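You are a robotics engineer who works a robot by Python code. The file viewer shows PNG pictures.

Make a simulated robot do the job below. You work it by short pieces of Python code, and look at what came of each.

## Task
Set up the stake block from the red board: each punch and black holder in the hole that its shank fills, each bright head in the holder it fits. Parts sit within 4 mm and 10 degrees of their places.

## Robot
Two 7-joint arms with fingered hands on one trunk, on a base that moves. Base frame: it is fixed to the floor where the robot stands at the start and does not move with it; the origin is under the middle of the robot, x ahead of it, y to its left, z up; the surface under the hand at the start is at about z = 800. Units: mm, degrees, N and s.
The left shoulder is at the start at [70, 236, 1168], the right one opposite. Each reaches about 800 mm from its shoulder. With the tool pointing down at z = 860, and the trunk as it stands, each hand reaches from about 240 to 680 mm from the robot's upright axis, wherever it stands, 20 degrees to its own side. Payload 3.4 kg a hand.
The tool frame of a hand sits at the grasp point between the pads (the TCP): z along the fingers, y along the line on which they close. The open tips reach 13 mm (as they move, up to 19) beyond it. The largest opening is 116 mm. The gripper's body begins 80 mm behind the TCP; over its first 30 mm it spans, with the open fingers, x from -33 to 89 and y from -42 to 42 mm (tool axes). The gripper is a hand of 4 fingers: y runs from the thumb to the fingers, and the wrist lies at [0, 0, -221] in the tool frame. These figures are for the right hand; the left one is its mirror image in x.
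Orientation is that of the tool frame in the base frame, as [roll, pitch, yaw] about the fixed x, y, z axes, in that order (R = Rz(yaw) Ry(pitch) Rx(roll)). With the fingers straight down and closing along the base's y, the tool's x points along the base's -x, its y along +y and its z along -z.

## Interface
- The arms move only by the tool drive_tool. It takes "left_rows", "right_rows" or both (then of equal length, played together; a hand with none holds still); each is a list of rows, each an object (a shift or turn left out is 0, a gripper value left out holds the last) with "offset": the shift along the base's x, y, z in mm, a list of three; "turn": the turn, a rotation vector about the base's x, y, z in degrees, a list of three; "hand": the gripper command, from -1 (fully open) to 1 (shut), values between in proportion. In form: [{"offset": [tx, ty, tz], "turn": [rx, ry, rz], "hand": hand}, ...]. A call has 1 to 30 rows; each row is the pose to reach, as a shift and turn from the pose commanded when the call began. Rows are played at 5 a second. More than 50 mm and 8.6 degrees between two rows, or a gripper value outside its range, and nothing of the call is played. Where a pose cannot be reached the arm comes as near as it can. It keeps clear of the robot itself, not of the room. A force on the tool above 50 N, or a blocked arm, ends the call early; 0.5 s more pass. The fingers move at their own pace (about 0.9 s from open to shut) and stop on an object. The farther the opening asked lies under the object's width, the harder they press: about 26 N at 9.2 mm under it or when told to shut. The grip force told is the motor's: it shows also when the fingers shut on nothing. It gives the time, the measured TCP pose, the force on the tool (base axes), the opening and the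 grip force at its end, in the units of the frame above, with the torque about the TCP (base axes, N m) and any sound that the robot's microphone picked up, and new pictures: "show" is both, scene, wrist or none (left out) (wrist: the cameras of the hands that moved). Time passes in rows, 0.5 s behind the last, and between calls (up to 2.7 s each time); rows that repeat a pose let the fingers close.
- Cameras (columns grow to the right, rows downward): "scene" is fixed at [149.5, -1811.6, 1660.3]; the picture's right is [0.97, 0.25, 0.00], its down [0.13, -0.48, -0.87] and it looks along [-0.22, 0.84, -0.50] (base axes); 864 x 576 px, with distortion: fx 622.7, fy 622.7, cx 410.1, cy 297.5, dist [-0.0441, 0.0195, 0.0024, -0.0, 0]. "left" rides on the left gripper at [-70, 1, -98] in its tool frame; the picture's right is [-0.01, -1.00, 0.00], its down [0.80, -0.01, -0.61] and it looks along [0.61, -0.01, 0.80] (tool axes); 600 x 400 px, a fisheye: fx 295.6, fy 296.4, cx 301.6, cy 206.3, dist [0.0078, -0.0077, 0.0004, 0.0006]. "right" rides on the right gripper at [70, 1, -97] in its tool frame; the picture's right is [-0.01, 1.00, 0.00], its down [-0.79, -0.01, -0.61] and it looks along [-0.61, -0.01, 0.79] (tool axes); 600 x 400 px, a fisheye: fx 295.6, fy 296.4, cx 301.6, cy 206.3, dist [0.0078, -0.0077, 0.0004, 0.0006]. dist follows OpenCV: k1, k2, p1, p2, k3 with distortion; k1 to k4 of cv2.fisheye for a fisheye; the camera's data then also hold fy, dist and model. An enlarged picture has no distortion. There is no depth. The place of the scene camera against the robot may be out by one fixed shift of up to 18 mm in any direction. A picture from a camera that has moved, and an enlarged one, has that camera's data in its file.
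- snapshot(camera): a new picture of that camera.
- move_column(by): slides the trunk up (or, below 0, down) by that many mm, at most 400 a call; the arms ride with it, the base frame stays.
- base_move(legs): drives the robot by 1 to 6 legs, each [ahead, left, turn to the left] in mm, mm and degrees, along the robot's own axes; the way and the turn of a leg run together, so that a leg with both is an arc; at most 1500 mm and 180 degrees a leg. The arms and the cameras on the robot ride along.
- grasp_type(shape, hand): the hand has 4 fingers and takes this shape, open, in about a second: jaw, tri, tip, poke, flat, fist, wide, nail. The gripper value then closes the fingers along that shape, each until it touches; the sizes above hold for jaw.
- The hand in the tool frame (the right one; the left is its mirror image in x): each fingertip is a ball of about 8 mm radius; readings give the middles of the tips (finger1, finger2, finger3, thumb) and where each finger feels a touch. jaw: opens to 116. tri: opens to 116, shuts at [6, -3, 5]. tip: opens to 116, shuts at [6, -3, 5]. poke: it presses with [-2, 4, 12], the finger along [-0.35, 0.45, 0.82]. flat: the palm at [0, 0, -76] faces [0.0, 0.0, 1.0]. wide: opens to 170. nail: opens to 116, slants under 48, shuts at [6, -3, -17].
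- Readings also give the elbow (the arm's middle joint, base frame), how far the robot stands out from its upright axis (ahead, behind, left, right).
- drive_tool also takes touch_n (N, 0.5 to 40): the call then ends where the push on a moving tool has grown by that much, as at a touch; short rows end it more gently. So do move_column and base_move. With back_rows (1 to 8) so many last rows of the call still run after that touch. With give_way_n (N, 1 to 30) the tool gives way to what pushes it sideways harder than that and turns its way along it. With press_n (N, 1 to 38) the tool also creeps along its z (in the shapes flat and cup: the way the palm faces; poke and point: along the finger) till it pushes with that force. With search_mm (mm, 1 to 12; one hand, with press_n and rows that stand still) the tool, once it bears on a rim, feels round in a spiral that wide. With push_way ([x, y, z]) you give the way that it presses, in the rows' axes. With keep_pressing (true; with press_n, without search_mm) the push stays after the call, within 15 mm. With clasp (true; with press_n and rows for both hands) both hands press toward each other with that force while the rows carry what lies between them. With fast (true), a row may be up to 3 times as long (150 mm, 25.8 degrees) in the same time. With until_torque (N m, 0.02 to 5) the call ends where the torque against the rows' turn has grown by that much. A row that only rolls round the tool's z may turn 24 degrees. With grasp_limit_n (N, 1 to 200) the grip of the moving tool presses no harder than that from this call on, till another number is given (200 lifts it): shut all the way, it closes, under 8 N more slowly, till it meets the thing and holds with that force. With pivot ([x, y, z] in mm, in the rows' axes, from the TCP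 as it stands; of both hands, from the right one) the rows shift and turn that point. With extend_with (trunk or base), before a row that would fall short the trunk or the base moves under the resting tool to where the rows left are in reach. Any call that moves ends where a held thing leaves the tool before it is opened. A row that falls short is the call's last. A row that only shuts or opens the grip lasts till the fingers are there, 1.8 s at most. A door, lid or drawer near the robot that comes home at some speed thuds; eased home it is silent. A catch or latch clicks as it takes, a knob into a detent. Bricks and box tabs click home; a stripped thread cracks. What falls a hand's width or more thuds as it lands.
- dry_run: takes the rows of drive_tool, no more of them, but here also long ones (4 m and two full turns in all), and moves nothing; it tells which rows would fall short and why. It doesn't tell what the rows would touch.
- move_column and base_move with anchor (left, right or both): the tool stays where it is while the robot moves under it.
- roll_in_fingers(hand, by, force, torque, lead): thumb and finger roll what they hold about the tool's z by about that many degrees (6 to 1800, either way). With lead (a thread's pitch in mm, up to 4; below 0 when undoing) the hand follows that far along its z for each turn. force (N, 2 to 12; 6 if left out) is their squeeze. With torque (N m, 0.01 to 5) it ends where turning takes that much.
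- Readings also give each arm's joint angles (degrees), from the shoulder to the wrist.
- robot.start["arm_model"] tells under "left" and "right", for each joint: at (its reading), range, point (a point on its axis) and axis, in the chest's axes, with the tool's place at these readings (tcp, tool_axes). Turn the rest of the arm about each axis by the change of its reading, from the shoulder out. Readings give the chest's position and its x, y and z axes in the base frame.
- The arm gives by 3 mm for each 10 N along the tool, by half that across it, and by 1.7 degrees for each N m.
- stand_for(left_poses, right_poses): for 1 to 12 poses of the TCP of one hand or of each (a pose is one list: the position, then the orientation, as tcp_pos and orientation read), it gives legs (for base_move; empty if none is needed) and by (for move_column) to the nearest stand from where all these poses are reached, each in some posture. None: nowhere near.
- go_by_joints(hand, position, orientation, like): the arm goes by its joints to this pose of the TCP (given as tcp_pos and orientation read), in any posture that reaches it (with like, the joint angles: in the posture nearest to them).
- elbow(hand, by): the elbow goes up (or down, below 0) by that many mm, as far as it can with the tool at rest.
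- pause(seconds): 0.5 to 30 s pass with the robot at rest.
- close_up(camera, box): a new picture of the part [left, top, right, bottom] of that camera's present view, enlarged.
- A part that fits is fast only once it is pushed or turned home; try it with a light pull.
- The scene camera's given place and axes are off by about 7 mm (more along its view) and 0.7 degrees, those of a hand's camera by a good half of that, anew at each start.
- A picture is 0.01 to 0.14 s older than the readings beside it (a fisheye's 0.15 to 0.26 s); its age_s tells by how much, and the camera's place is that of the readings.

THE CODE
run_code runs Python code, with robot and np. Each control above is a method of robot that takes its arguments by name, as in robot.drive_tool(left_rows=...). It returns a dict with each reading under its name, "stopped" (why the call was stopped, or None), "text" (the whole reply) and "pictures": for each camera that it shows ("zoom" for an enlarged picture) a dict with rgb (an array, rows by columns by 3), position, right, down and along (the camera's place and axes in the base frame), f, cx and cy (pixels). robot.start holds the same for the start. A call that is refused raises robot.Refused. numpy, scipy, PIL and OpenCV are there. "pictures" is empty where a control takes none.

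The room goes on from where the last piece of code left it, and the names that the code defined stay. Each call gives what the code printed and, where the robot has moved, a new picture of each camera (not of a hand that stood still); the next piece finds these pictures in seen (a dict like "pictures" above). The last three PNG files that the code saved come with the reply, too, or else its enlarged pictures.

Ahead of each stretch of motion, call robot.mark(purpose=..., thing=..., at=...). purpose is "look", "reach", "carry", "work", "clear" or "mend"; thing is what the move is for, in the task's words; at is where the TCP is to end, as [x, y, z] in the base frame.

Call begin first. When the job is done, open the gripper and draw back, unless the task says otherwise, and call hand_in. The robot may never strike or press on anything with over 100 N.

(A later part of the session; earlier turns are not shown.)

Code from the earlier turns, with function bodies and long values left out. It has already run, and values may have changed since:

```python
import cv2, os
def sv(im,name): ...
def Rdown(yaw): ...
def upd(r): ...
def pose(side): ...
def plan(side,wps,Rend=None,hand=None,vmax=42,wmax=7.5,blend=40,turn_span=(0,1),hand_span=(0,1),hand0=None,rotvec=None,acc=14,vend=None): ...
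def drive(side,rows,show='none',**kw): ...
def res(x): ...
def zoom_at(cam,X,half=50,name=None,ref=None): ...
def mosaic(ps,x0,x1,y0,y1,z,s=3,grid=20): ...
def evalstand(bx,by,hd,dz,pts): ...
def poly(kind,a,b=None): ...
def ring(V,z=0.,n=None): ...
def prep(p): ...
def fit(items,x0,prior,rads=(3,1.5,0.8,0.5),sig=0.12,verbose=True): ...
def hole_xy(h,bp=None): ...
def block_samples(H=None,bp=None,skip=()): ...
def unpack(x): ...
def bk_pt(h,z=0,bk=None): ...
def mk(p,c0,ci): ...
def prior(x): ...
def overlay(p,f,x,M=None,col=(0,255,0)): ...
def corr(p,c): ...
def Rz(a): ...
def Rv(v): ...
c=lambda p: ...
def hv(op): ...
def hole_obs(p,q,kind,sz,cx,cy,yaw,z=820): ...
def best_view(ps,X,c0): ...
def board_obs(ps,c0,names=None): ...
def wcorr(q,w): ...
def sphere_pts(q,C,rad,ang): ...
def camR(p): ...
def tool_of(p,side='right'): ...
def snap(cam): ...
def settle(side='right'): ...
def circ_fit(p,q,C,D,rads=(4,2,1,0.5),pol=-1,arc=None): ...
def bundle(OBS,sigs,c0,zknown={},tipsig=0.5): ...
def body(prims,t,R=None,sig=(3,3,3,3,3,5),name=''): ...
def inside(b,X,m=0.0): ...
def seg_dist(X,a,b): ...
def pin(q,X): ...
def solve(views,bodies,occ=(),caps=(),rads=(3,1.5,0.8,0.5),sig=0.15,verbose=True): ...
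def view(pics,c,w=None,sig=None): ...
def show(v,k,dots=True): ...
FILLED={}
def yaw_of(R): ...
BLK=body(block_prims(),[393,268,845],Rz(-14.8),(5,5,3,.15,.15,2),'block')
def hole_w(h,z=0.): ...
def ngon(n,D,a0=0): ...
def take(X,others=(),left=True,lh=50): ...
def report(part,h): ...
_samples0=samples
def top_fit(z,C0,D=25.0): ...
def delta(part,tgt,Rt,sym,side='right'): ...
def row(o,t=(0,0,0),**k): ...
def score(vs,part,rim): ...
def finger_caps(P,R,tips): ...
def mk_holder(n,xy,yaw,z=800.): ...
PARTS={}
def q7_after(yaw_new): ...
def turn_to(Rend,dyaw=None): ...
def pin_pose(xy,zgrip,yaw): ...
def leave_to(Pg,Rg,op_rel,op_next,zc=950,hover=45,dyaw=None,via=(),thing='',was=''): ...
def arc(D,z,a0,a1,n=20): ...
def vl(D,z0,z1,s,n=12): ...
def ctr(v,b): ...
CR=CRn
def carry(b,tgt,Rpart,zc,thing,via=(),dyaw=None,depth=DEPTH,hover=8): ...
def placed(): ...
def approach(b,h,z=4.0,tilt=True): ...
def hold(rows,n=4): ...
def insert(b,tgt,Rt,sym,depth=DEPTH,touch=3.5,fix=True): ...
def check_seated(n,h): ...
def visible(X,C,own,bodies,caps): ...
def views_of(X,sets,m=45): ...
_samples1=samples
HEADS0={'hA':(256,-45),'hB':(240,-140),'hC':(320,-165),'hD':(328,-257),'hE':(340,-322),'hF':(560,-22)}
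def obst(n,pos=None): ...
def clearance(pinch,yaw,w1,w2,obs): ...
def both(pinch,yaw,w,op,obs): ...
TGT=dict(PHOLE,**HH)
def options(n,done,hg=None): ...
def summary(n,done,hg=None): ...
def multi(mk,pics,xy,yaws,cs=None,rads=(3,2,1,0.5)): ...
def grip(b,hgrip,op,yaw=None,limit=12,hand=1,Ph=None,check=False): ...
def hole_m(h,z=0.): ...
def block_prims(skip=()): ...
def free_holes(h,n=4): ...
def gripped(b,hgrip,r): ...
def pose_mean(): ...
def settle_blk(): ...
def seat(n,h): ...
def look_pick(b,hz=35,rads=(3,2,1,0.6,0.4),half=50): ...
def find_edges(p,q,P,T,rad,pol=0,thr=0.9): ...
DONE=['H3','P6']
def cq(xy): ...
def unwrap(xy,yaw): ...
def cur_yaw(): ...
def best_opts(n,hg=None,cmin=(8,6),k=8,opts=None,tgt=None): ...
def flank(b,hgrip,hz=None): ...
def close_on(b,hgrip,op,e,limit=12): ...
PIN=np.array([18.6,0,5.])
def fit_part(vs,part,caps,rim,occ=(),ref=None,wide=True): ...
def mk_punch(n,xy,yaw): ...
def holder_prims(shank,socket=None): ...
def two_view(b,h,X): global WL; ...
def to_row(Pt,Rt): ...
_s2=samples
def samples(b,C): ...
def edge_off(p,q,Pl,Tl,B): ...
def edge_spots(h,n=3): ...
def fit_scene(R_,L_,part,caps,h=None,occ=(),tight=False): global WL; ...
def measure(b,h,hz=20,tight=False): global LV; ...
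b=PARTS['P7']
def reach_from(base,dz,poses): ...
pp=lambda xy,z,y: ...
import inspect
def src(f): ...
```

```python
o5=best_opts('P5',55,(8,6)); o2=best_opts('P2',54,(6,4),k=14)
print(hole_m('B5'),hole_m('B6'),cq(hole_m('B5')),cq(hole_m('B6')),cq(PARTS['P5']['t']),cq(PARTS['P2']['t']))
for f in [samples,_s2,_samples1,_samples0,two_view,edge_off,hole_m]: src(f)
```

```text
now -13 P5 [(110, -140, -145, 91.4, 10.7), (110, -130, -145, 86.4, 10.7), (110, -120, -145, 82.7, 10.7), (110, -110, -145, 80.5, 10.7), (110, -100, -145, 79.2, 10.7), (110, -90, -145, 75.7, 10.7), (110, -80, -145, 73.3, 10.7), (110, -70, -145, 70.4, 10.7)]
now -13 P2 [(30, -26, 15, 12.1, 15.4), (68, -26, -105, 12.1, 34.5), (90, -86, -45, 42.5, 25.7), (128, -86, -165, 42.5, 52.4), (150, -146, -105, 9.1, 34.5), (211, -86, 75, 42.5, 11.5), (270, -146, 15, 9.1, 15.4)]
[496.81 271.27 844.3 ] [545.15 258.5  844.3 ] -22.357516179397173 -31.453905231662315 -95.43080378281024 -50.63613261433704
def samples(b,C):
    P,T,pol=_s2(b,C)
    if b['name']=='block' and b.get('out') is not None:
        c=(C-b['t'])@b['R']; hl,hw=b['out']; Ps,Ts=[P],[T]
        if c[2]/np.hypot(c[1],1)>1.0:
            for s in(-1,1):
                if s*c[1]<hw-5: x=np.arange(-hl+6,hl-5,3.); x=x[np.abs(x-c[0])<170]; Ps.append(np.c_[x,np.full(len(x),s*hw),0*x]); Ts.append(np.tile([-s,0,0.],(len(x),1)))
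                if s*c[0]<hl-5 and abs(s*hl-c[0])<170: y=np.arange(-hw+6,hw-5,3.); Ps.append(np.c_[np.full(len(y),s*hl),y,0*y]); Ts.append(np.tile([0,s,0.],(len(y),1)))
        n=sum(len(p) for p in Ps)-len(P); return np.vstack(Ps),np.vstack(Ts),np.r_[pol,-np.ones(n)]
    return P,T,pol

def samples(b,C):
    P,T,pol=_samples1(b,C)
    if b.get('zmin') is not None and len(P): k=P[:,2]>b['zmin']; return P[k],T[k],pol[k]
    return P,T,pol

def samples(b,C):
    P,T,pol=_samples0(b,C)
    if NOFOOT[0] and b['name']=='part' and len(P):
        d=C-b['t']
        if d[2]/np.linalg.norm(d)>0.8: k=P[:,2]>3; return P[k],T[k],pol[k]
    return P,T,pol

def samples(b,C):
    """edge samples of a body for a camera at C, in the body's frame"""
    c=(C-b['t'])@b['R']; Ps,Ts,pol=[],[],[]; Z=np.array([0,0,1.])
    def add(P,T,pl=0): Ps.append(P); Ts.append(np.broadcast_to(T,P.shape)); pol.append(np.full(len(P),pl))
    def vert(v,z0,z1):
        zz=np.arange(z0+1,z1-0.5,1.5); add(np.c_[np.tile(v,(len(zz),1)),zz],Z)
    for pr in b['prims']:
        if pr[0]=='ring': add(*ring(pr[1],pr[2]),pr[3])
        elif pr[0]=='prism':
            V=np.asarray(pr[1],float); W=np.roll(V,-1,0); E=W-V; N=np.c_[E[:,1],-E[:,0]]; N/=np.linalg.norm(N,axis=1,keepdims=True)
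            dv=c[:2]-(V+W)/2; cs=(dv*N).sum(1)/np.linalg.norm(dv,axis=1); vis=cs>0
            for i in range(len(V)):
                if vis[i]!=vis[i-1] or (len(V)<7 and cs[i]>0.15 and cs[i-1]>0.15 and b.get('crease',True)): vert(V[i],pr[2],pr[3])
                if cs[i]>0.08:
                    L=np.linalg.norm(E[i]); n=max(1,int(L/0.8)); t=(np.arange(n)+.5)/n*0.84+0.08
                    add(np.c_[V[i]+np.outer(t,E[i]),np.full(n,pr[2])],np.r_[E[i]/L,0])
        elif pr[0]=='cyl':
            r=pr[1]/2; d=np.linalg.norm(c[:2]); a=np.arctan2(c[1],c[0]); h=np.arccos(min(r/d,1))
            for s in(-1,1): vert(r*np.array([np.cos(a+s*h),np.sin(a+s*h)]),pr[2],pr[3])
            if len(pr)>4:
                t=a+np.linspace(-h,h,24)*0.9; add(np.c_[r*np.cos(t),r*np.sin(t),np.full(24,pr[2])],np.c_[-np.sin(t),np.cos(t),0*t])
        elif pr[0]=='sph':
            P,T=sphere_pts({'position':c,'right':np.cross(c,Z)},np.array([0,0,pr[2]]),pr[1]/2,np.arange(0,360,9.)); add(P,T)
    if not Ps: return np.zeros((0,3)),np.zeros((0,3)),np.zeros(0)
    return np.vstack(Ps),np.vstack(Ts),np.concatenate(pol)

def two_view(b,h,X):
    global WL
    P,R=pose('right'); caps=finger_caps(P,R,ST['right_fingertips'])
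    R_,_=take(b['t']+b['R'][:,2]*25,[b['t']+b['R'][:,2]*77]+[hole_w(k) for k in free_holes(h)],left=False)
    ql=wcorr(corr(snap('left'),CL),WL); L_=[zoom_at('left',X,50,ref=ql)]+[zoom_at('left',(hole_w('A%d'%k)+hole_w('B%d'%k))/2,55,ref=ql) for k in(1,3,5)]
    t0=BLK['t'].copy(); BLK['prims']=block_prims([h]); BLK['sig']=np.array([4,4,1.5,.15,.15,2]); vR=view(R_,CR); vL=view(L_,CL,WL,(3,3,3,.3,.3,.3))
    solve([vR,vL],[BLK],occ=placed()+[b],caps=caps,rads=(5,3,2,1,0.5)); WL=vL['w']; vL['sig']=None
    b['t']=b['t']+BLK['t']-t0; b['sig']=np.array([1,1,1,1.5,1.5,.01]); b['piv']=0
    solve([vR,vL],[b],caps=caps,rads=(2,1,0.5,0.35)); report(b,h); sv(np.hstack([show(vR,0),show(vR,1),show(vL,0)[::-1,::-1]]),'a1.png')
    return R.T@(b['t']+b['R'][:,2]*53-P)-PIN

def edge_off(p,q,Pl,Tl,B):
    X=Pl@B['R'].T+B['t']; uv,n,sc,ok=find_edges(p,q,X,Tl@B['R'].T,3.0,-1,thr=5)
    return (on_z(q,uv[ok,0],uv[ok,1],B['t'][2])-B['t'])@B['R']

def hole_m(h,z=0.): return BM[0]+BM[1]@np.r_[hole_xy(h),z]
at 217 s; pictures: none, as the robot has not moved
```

```python
print(sorted({(o[1],o[3]) for o in options('P5',DONE,55)}))
b=PARTS['P5']; Pg,Rg=pin_pose(b['t'],b['t'][2]+54.5,-100); print(Pg,b['t'])
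r=leave_to(Pg,Rg,23,32,zc=965,hover=45,thing='round punch',was='square punch')
if r: sv(look_pick(b),'a1.png')
```

```text
[(-175, np.float64(13.4)), (-165, np.float64(17.2)), (-155, np.float64(17.7)), (-145, np.float64(10.7)), (-135, np.float64(3.8)), (-125, np.float64(-2.3)), (-115, np.float64(-7.4)), (-105, np.float64(-9.0)), (-95, np.float64(-6.9)), (-85, np.float64(-1.7)), (-75, np.float64(-7.5)), (-65, np.float64(-10.1)), (-55, np.float64(-10.1)), (-45, np.float64(-9.9)), (-35, np.float64(-9.1)), (-25, np.float64(-8.5)), (-15, np.float64(-6.4)), (-5, np.float64(-8.5)), (5, np.float64(-9.1)), (15, np.float64(-9.9)), (25, np.float64(-10.1)), (35, np.float64(-10.1)), (45, np.float64(-7.5)), (55, np.float64(-1.7)), (65, np.float64(-6.9)), (75, np.float64(-9.0)), (85, np.float64(-7.4)), (95, np.float64(-2.3)), (105, np.float64(-4.6)), (115, np.float64(-5.2)), (125, np.float64(-1.5)), (135, np.float64(4.3)), (145, np.float64(11.3)), (155, np.float64(11.2)), (165, np.float64(10.2)), (175, np.float64(11.0))]
[ 463.   -265.28  870.1 ] [ 459.77 -283.6   810.6 ]
right hand would fall short: row 6, 7, 8, 9 (row 6: joint 4 at its end (1 is at the shoulder); short by 22.0 mm and 3.0 degrees; another posture of the arm reaches the last pose; with extend_with the robot looks for a place from which the rows are in reach)
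right fingertips at the last pose, as now bent (base frame): [[448.0, -282.0, 912.0], [463.0, -246.0, 912.0], [474.0, -248.0, 912.0], [473.0, -286.0, 912.0]]
at 217 s; pictures: scene
```

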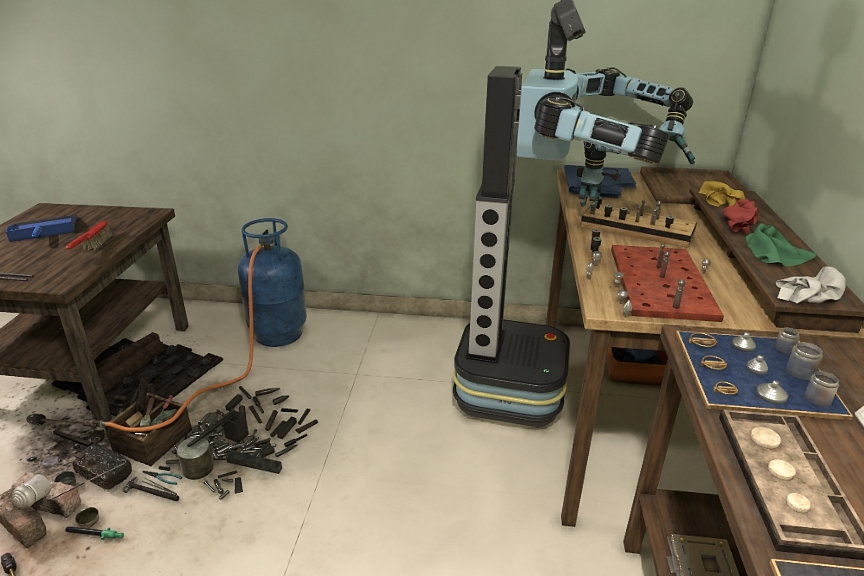

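```python
r=leave_to(Pg,Rg,23,32,zc=965,hover=45,via=[[385,110,965]],thing='round punch',was='square punch')
if r: sv(np.hstack([look_pick(b),check_seated('P7','A0')]),'a1.png')
```

```text
t 223.4 stop None | pos [464.0, -266.3, 915.6] ori [180.0, 0.1, -99.8] F [0.3, 0.9, -0.2] open 31.6 gf 0.0 q [83.9, 77.7, -96.7, 74.9, -87.9, 77.4, 6.9]
v0/part n86 med0.02 in100%
P5 [ 460.   -280.52  809.25] shift [ 0.23  3.08 -1.35] yaw -0.0 tilt [0.03 0.17] [0.05 0.22 0.44 0.23 0.06 0.01]
v0/set n81 med0.09 in100%
P7 in A0 foot [  0.07   0.34 -28.31] tilt [-0.25 -0.6 ] block moved [2.82 0.08 0.41]
at 223 s; pictures: scene, right, a1.png
```

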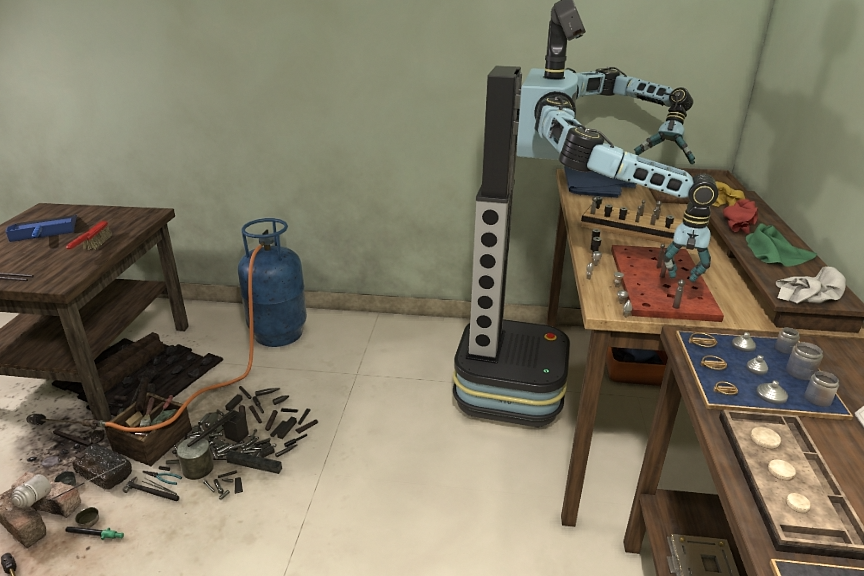

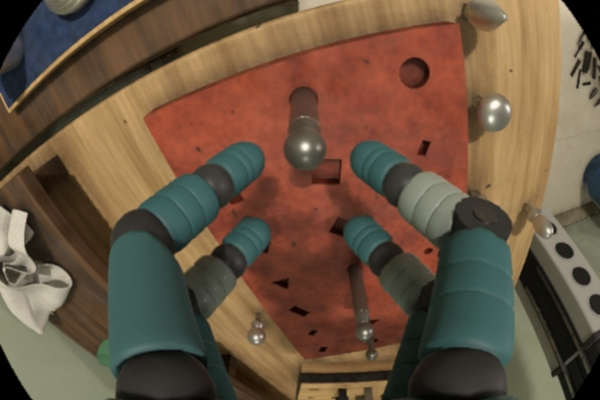

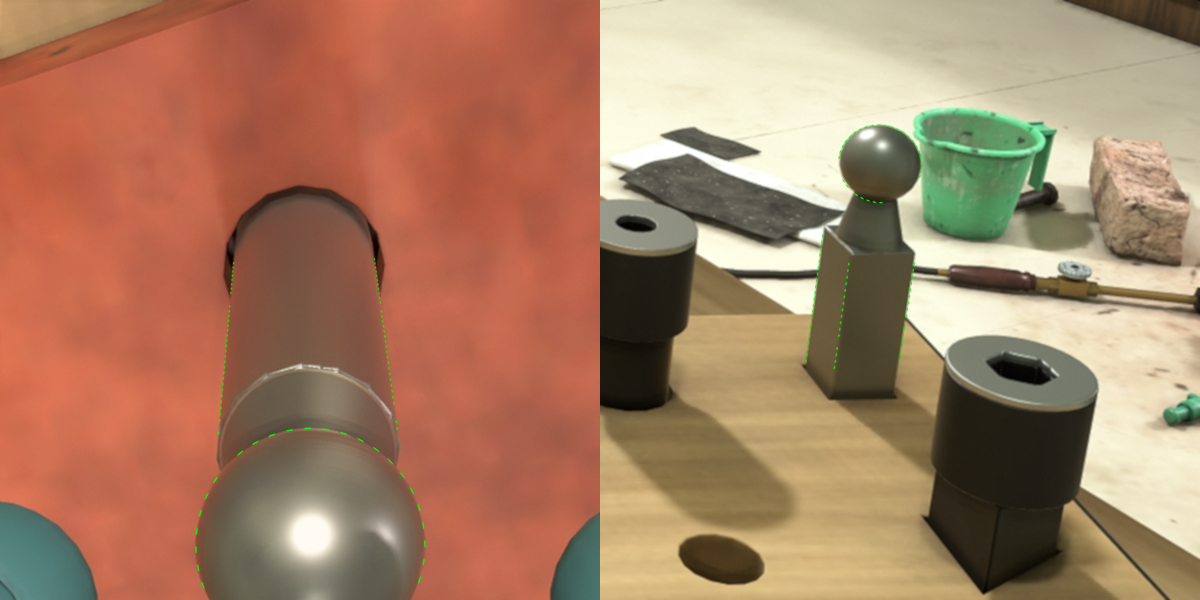

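```python
q=corr(snap('right'),CR)
V10={n:zoom_at('right',[*HEADS0[n],825],34,ref=q) for n in ['hE','hD','hC','hF']}
sv(np.hstack([cv2.resize(V10[n]['rgb'],(400,400)) for n in V10]),'a2.png')
r=grip(b,54.5,32,yaw=-100,Ph=Pg+[0,0,45],check=True); e=flank(b,54.5)
```

```text
hover lag [-1.25 -1.71 -0.49]
t 224.9 stop None | pos [465.3, -261.8, 870.3] ori [179.8, 0.1, -100.4] F [0.0, 0.2, -0.3] open 31.6 gf 0.1 q [78.3, 74.7, -98.1, 71.9, -86.7, 70.6, 7.2]
v0/part n107 med0.02 in100%
off the pinch point (tool) [ 1.16  0.35 -0.32] yaw -0.0 z 811.1068123371068
at 225 s; pictures: scene, right, a2.png, a1.png
```

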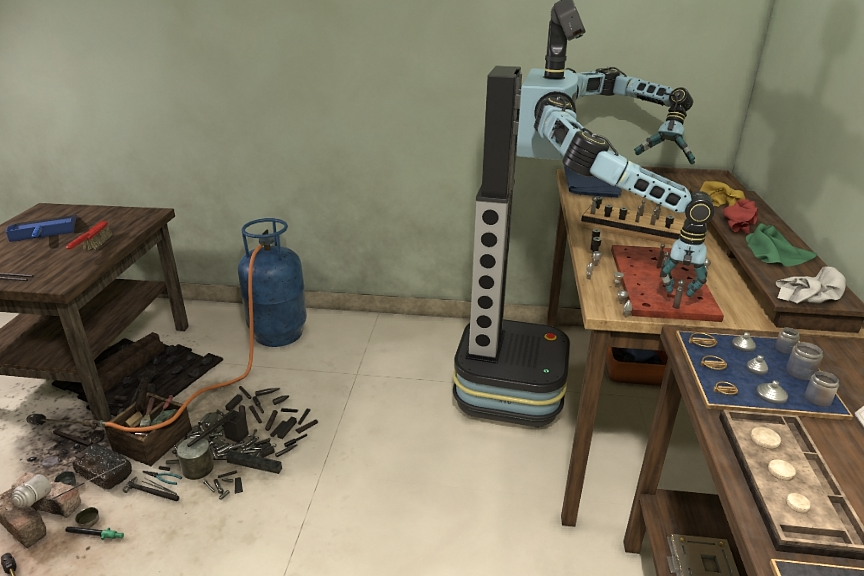

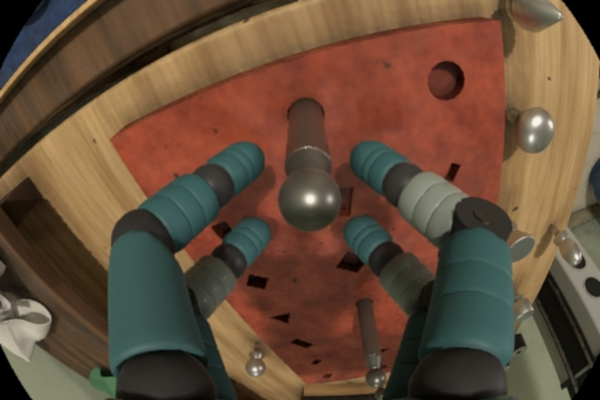

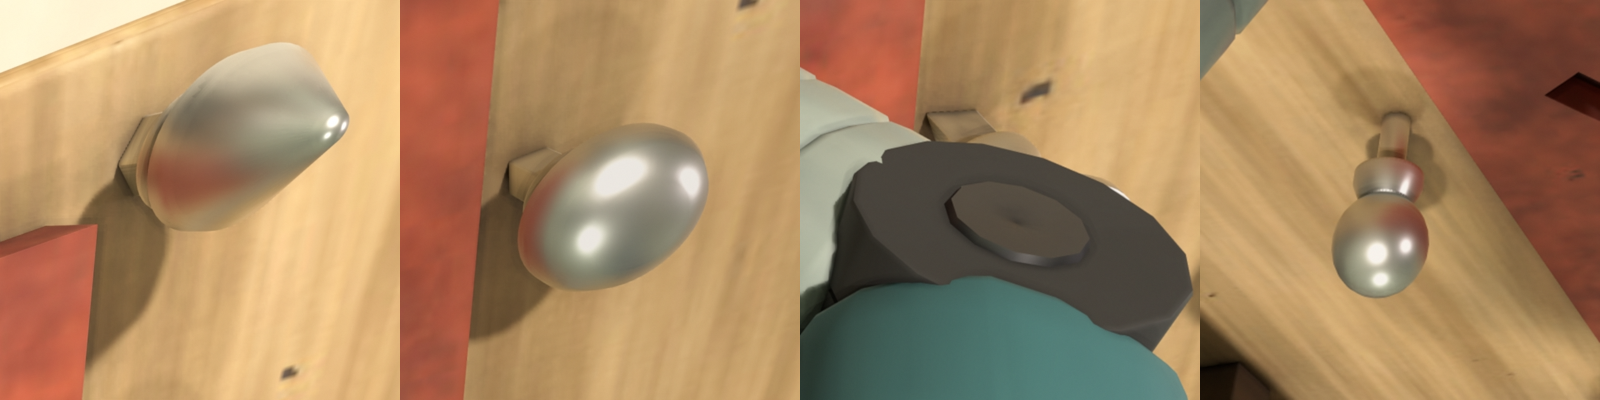

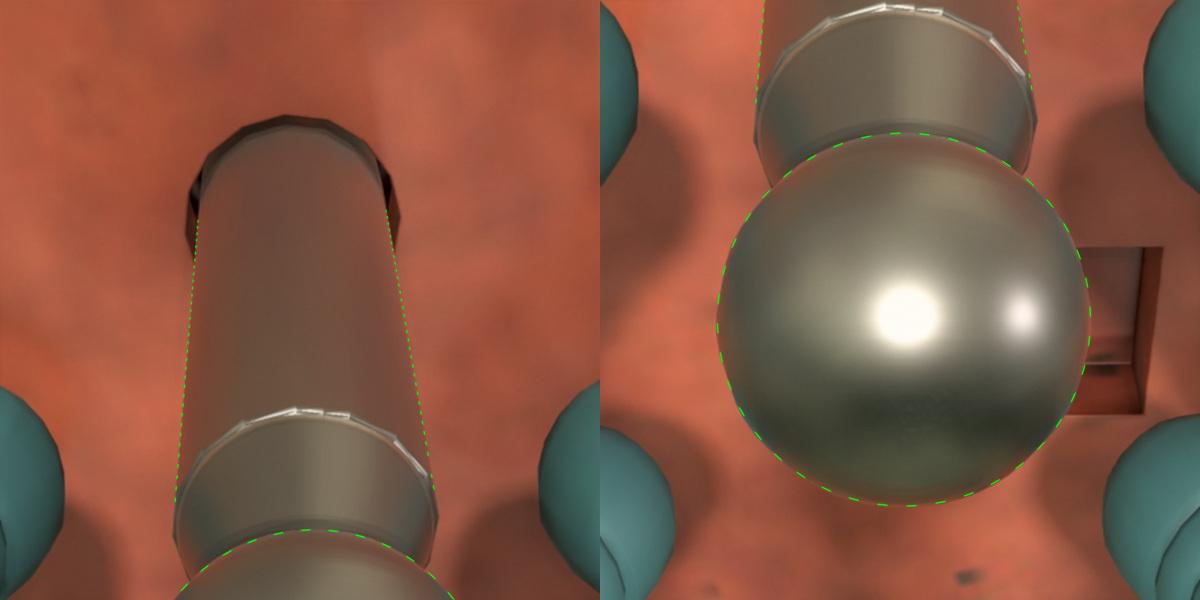

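```python
q=corr(snap('right'),CR)
V11={n:zoom_at('right',[*HEADS0[n],820],34,ref=q) for n in ['hE','hD','hB','hF']}
sv(np.hstack([cv2.resize(V11[n]['rgb'],(400,400)) for n in V11]),'a2.png')
r=close_on(b,54.5,32,e); e=flank(b,54.5)
```

```text
t 227.0 stop None | pos [464.9, -263.0, 870.3] ori [179.8, 0.1, -100.4] F [-1.2, -0.1, 0.0] open 9.7 gf 12.0 q [78.3, 74.6, -98.1, 71.7, -86.6, 70.6, 7.1]
tips [[19.4, 16.3, 4.8], [-18.8, 5.8, 4.6], [-18.8, -7.1, 5.2], [19.2, -15.4, 4.4]] touch [[19.2, 8.9, 4.7], None, None, [18.3, -7.9, 3.4]]
v0/part n105 med0.06 in96%
off the pinch point (tool) [ 0.28  0.52 -0.95] yaw -0.0 z 811.7547154743536
at 227 s; pictures: scene, right, a2.png, a1.png
```

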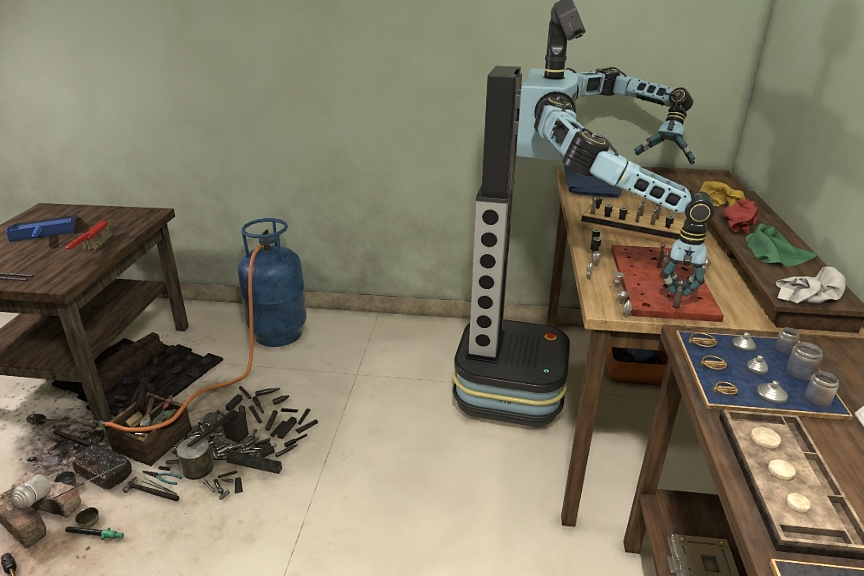

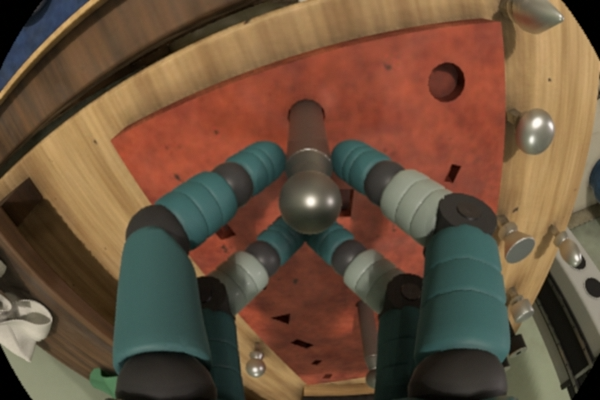

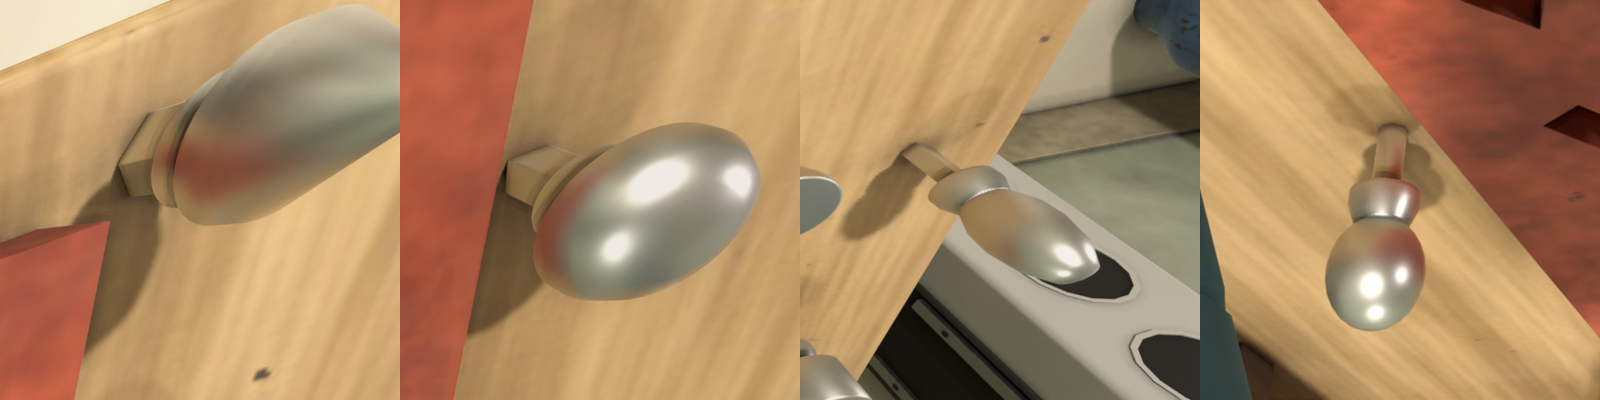

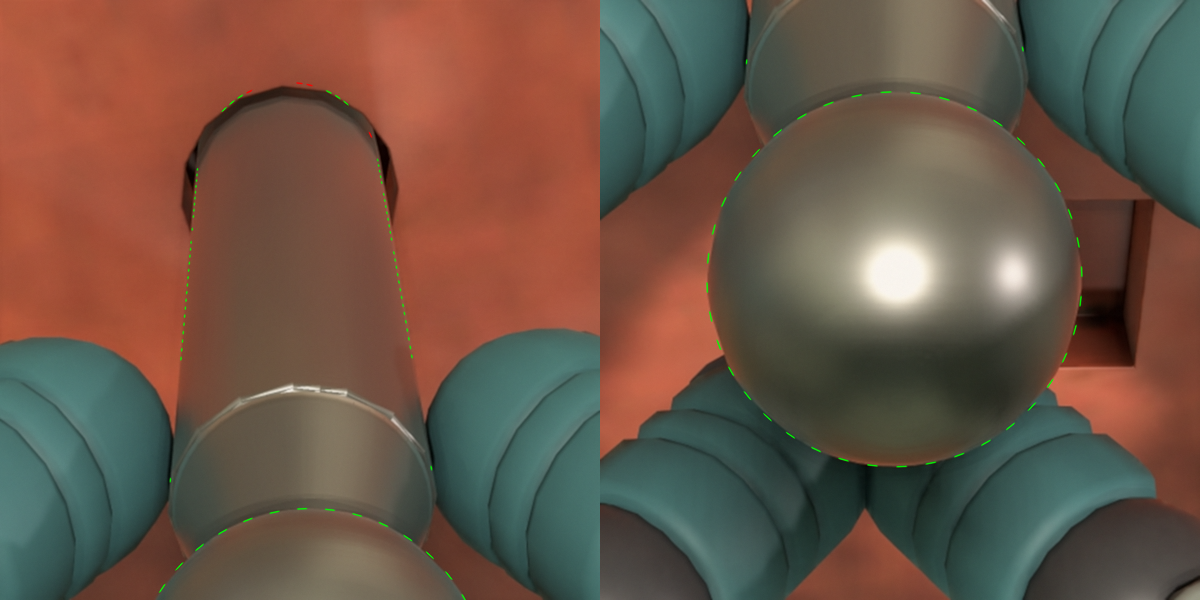

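```python
q=corr(snap('right'),CR)
V12={n:zoom_at('right',[*HEADS0[n],820],34,ref=q) for n in ['hC','hA']}
b['b0']=25
r=carry(b,hole_m('B5'),Rz(-158+100.4)@b['R'],988,'round punch',hover=10)
if r: e=measure(b,'B5')
sv(np.hstack([V12[n]['rgb'] for n in V12]),'a2.png')
```

```text
t 232.7 stop None | pos [514.7, 279.9, 912.7] ori [-180.0, 0.0, -157.6] F [-0.2, 0.4, -1.7] open 10.0 gf 11.8 q [85.5, 9.4, -97.7, 73.1, -92.0, 80.6, 131.7]
scores [173, 170, 122, 154, 180, 176, 109, 118, 147, 171, 180, 147, 166, 175, 168, 146]
v0/block n88 med0.02 in100% | v0/part n108 med0.02 in100% | v1/block n141 med0.04 in99% | v1/part n84 med0.05 in100%
foot-hole (block axes) [-0.19  1.04 10.73] tilt [-0.58  0.63] yaw -42.34 sd [0.04 0.02 0.07 0.04 0.04 0.01] | block [391.44 266.52 844.62] -14.78
in hand [18.89 -0.4  58.26] lean [0.2  0.72]
at 233 s; pictures: scene, right, a1.png, a2.png
```

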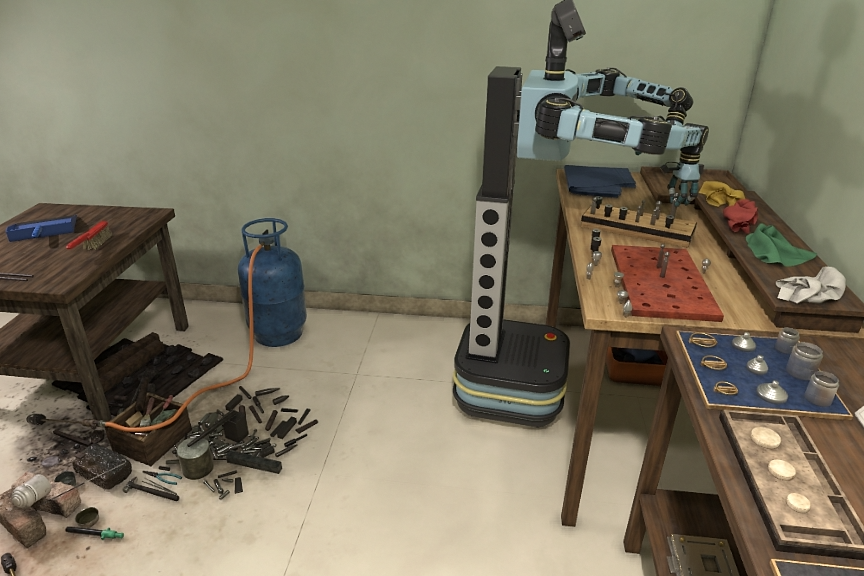

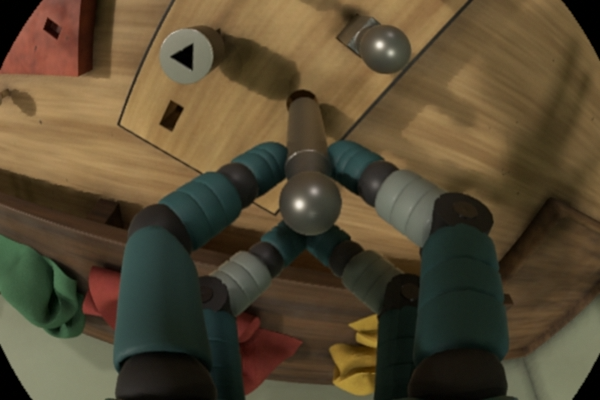

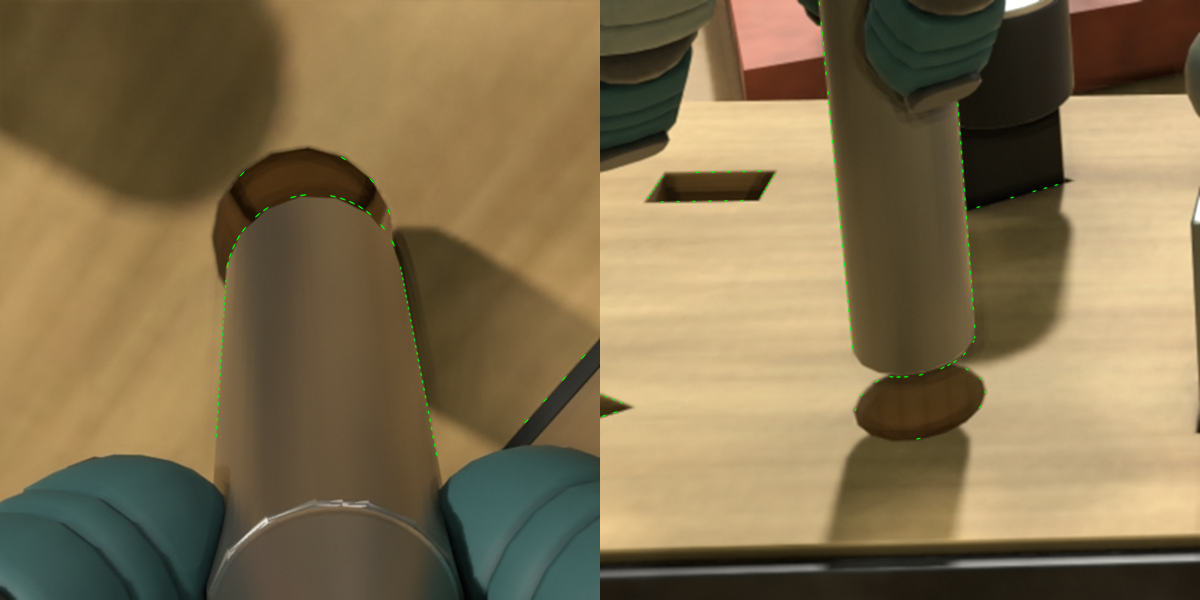

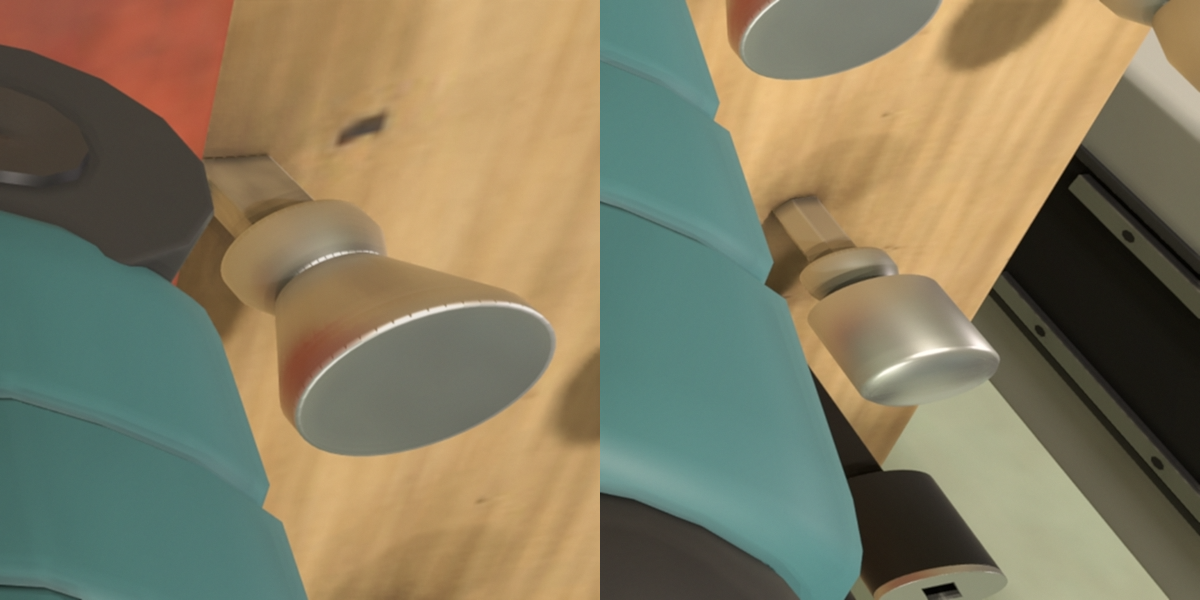

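```python
r=approach(b,'B5',4.5); e=measure(b,'B5')
```

```text
move [ 0.33 -1.81 -6.26] [0.75 0.4  0.  ]
t 234.0 stop None | pos [515.8, 278.6, 907.8] ori [179.0, 0.0, -158.1] F [1.2, 0.8, -1.9] open 10.0 gf 11.5 q [84.7, 10.1, -97.7, 73.1, -92.0, 79.5, 131.5]
scores [163, 157, 142, 144, 172, 157, 95, 110, 121, 166, 158, 136, 169, 158, 136, 150]
v0/block n89 med0.01 in100% | v0/part n107 med0.04 in99% | v1/block n148 med0.05 in99% | v1/part n73 med0.05 in96%
foot-hole (block axes) [ 0.67 -0.72  4.15] tilt [-0.08 -0.24] yaw -42.83 sd [0.04 0.02 0.07 0.04 0.04 0.01] | block [391.41 267.53 843.38] -14.85
in hand [18.71 -0.37 58.49] lean [0.22 0.68]
at 234 s; pictures: scene, right, a1.png
```

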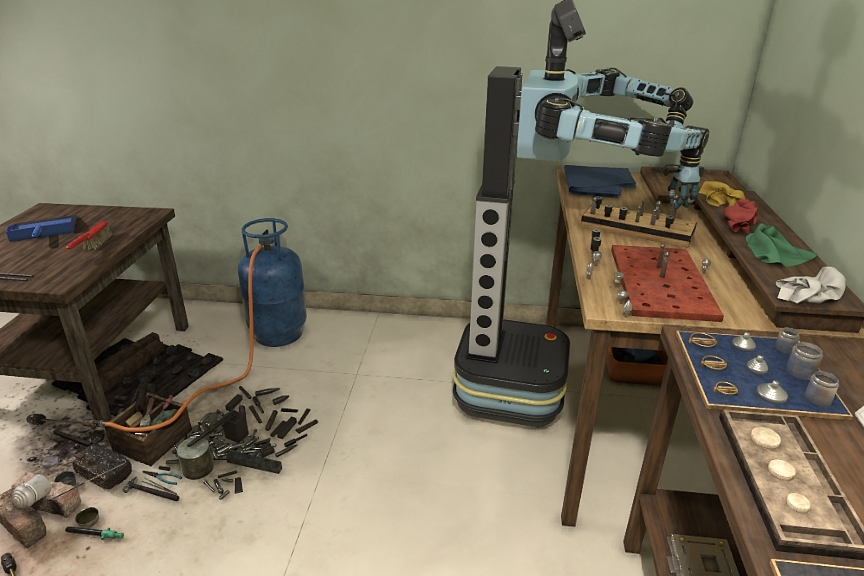

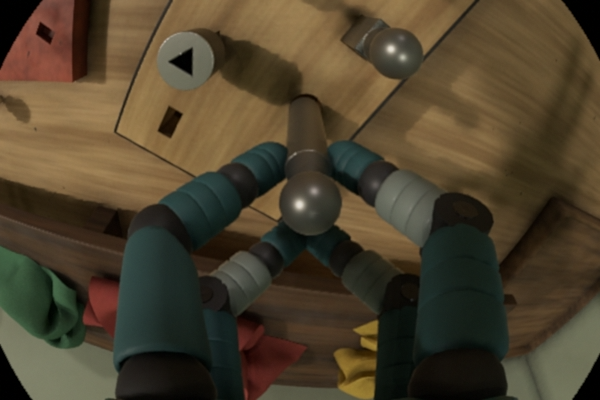

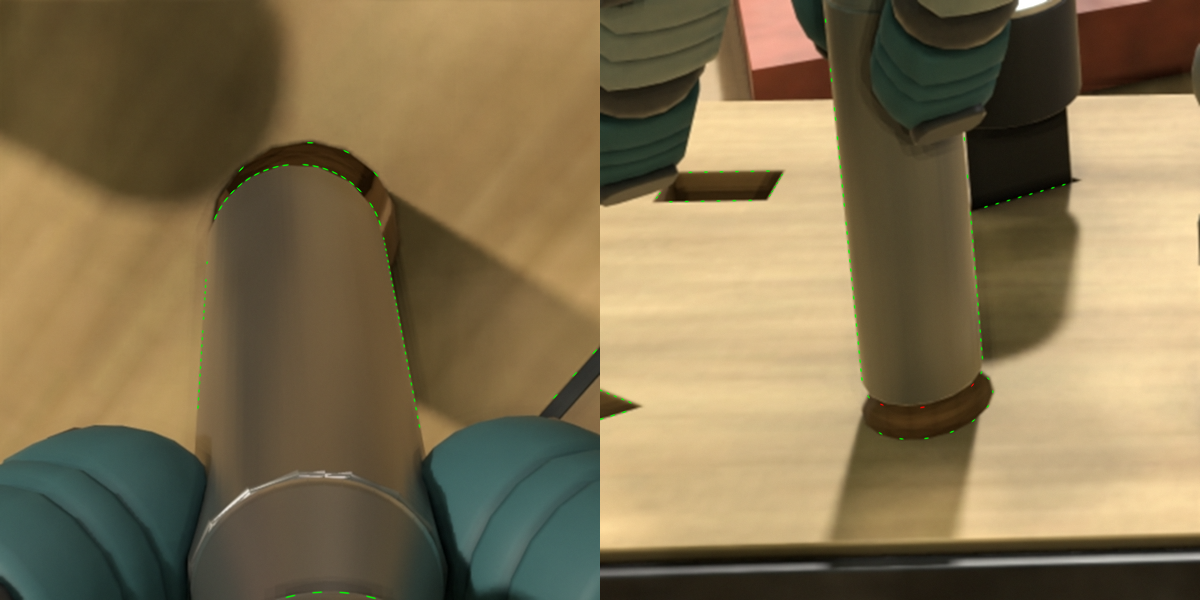

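```python
r=insert(b,hole_w('B5'),BLK['R'],0,touch=3)
```

```text
t 237.8 stop stopped in row 16 (right hand): the force on the tool changed by as much as was asked; the commanded pose now lies on the row's line, as far along as the tool got | pos [514.2, 279.7, 874.0] ori [179.0, 0.0, -158.1] F [-1.0, 0.4, 0.1] open 9.8 gf 12.3 q [81.5, 8.7, -99.3, 70.2, -93.8, 76.6, 130.6]
rows 16 foot depth -27.4 touch [[19.2, 8.0, 3.9], None, None, [17.5, -7.8, 3.9]]
at 238 s; pictures: scene, right
```

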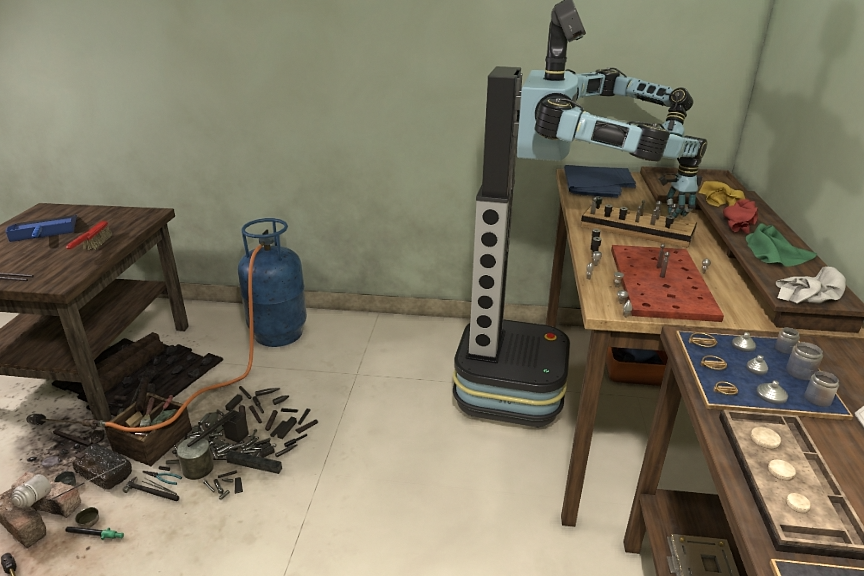

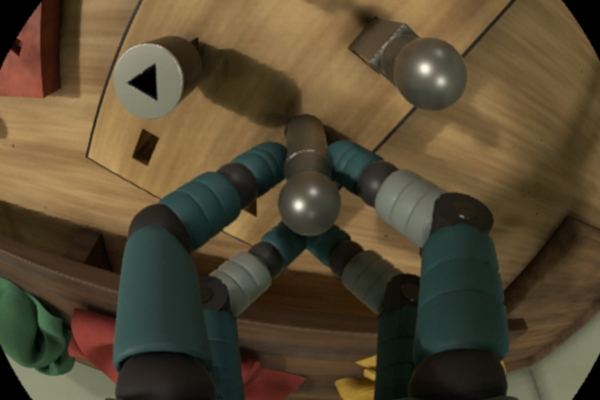

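```python
seat('P5','B5'); DONE.append('P5')
o2=best_opts('P2',54,(6,4),k=14); b=PARTS['P2']; print(b['t'],yaw_of(b['R']),b['prims'][0][1]@b['R'][:2,:2].T)
```

```text
now -158 P2 [(127, -86, -165, 42.5, 23.8)]
[433.12 -51.63 810.6 ] 64.4 [[-4.4   6.43]
 [-3.37 -7.03]
 [ 7.77  0.6 ]]
at 238 s; pictures: none, as the robot has not moved
```

```python
edge=b['R']@np.r_[b['prims'][0][1][2]/np.linalg.norm(b['prims'][0][1][2]),0]; print(edge)
Pg,Rg=pin_pose(b['t']+1.95*edge,b['t'][2]+54,-85.6)
r=leave_to(Pg,Rg,26,26,zc=960,hover=45,thing='triangular punch',was='round punch')
if r: sv(np.hstack([look_pick(b),check_seated('P5','B5')]),'a1.png')
```

```text
[1.   0.08 0.  ]
t 243.4 stop None | pos [433.2, -32.7, 914.3] ori [179.7, 0.0, -85.6] F [0.4, 0.2, -0.2] open 25.8 gf 0.0 q [88.7, 71.7, -101.9, 113.5, -95.6, 78.2, 37.9]
v0/part n95 med0.04 in99%
P2 [433.24 -50.24 810.49] shift [ 0.12  1.39 -0.11] yaw 62.9 tilt [0.01 0.27] [0.05 0.47 0.46 0.33 0.05 0.62]
v0/set n69 med0.07 in93%
P5 in B5 foot [  0.     0.14 -28.18] tilt [ 0.12 -0.27] block moved [ 2.11  0.57 -0.19]
at 243 s; pictures: scene, right, a1.png
```

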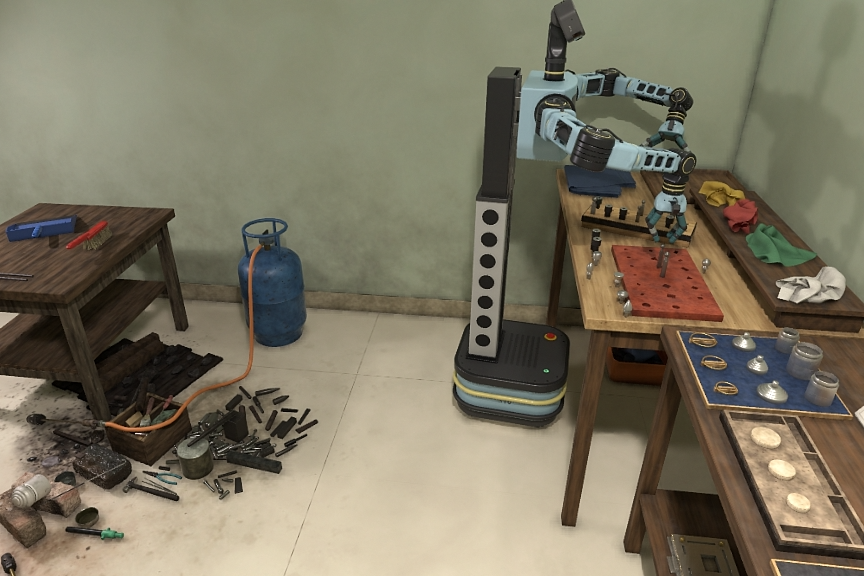

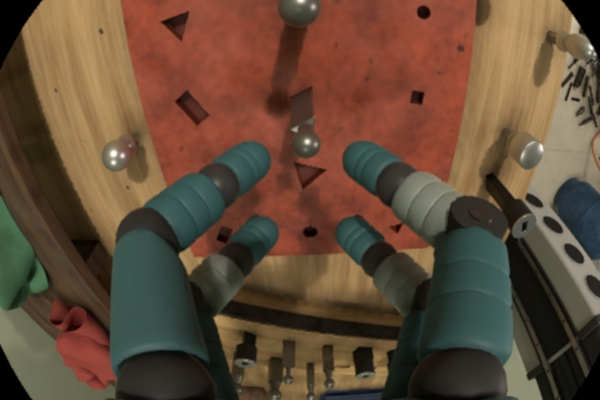

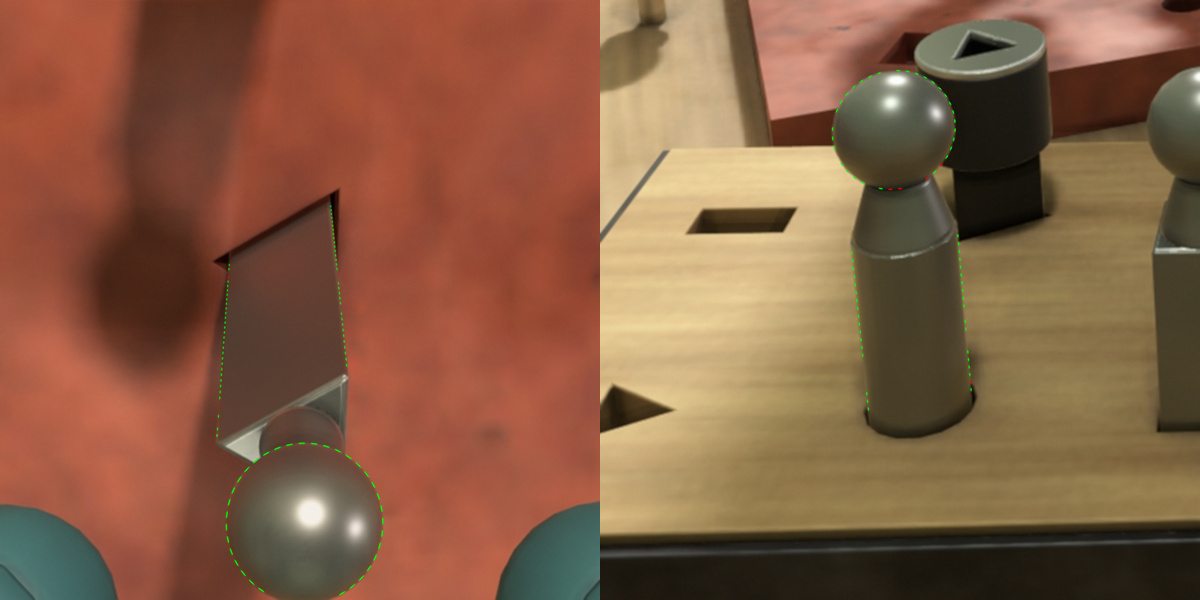

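```python
q=corr(snap('right'),CR)
V13={n:zoom_at('right',[*xy,825],40,ref=q) for n,xy in dict(hA=HEADS0['hA'],hB=HEADS0['hB'],hF=HEADS0['hF'],H2=(253,-3)).items()}
b['prims']=b['prims'][:3]+[('ring',poly('tri',13.3),61.,0)]
def grip2(b,hgrip,off,yaw,Ph):
    settle(); P,R=pose('right'); Rg=Rdown(yaw)
    Pg=b['t']+b['R'][:,2]*hgrip+off-Rg@PIN
    print('hover lag',P-Ph); Pg=Pg+0.5*np.clip(P-Ph,-3,3)
    rows=plan('right',[Pg+[0,0,min(22,(P[2]-Pg[2])*0.55)],Pg],Rg,vmax=18,acc=8,blend=12,turn_span=(0,0.6))
    return drive('right',hold(rows,3))
r=grip2(b,54,1.95*edge,yaw_of(b['R'])-150,Pg+[0,0,45]); e=flank(b,54)
P,R=pose('right'); print('edge in tool',R.T@b['R']@np.r_[b['prims'][0][1][2],0])
sv(np.hstack([cv2.resize(V13[n]['rgb'],(400,400)) for n in V13]),'a2.png')
```

```text
hover lag [-1.62 -1.49 -0.73]
t 244.9 stop None | pos [435.4, -29.9, 869.9] ori [179.8, 0.2, -87.2] F [0.6, 0.6, -0.8] open 25.8 gf 0.1 q [83.5, 68.7, -103.8, 110.1, -99.2, 72.2, 40.4]
v0/part n119 med0.04 in99%
off the pinch point (tool) [ 2.71  2.52 -0.08] yaw 62.8 z 811.3818415029126
edge in tool [ 0.01 -7.79  0.01]
at 245 s; pictures: scene, right, a1.png, a2.png
```

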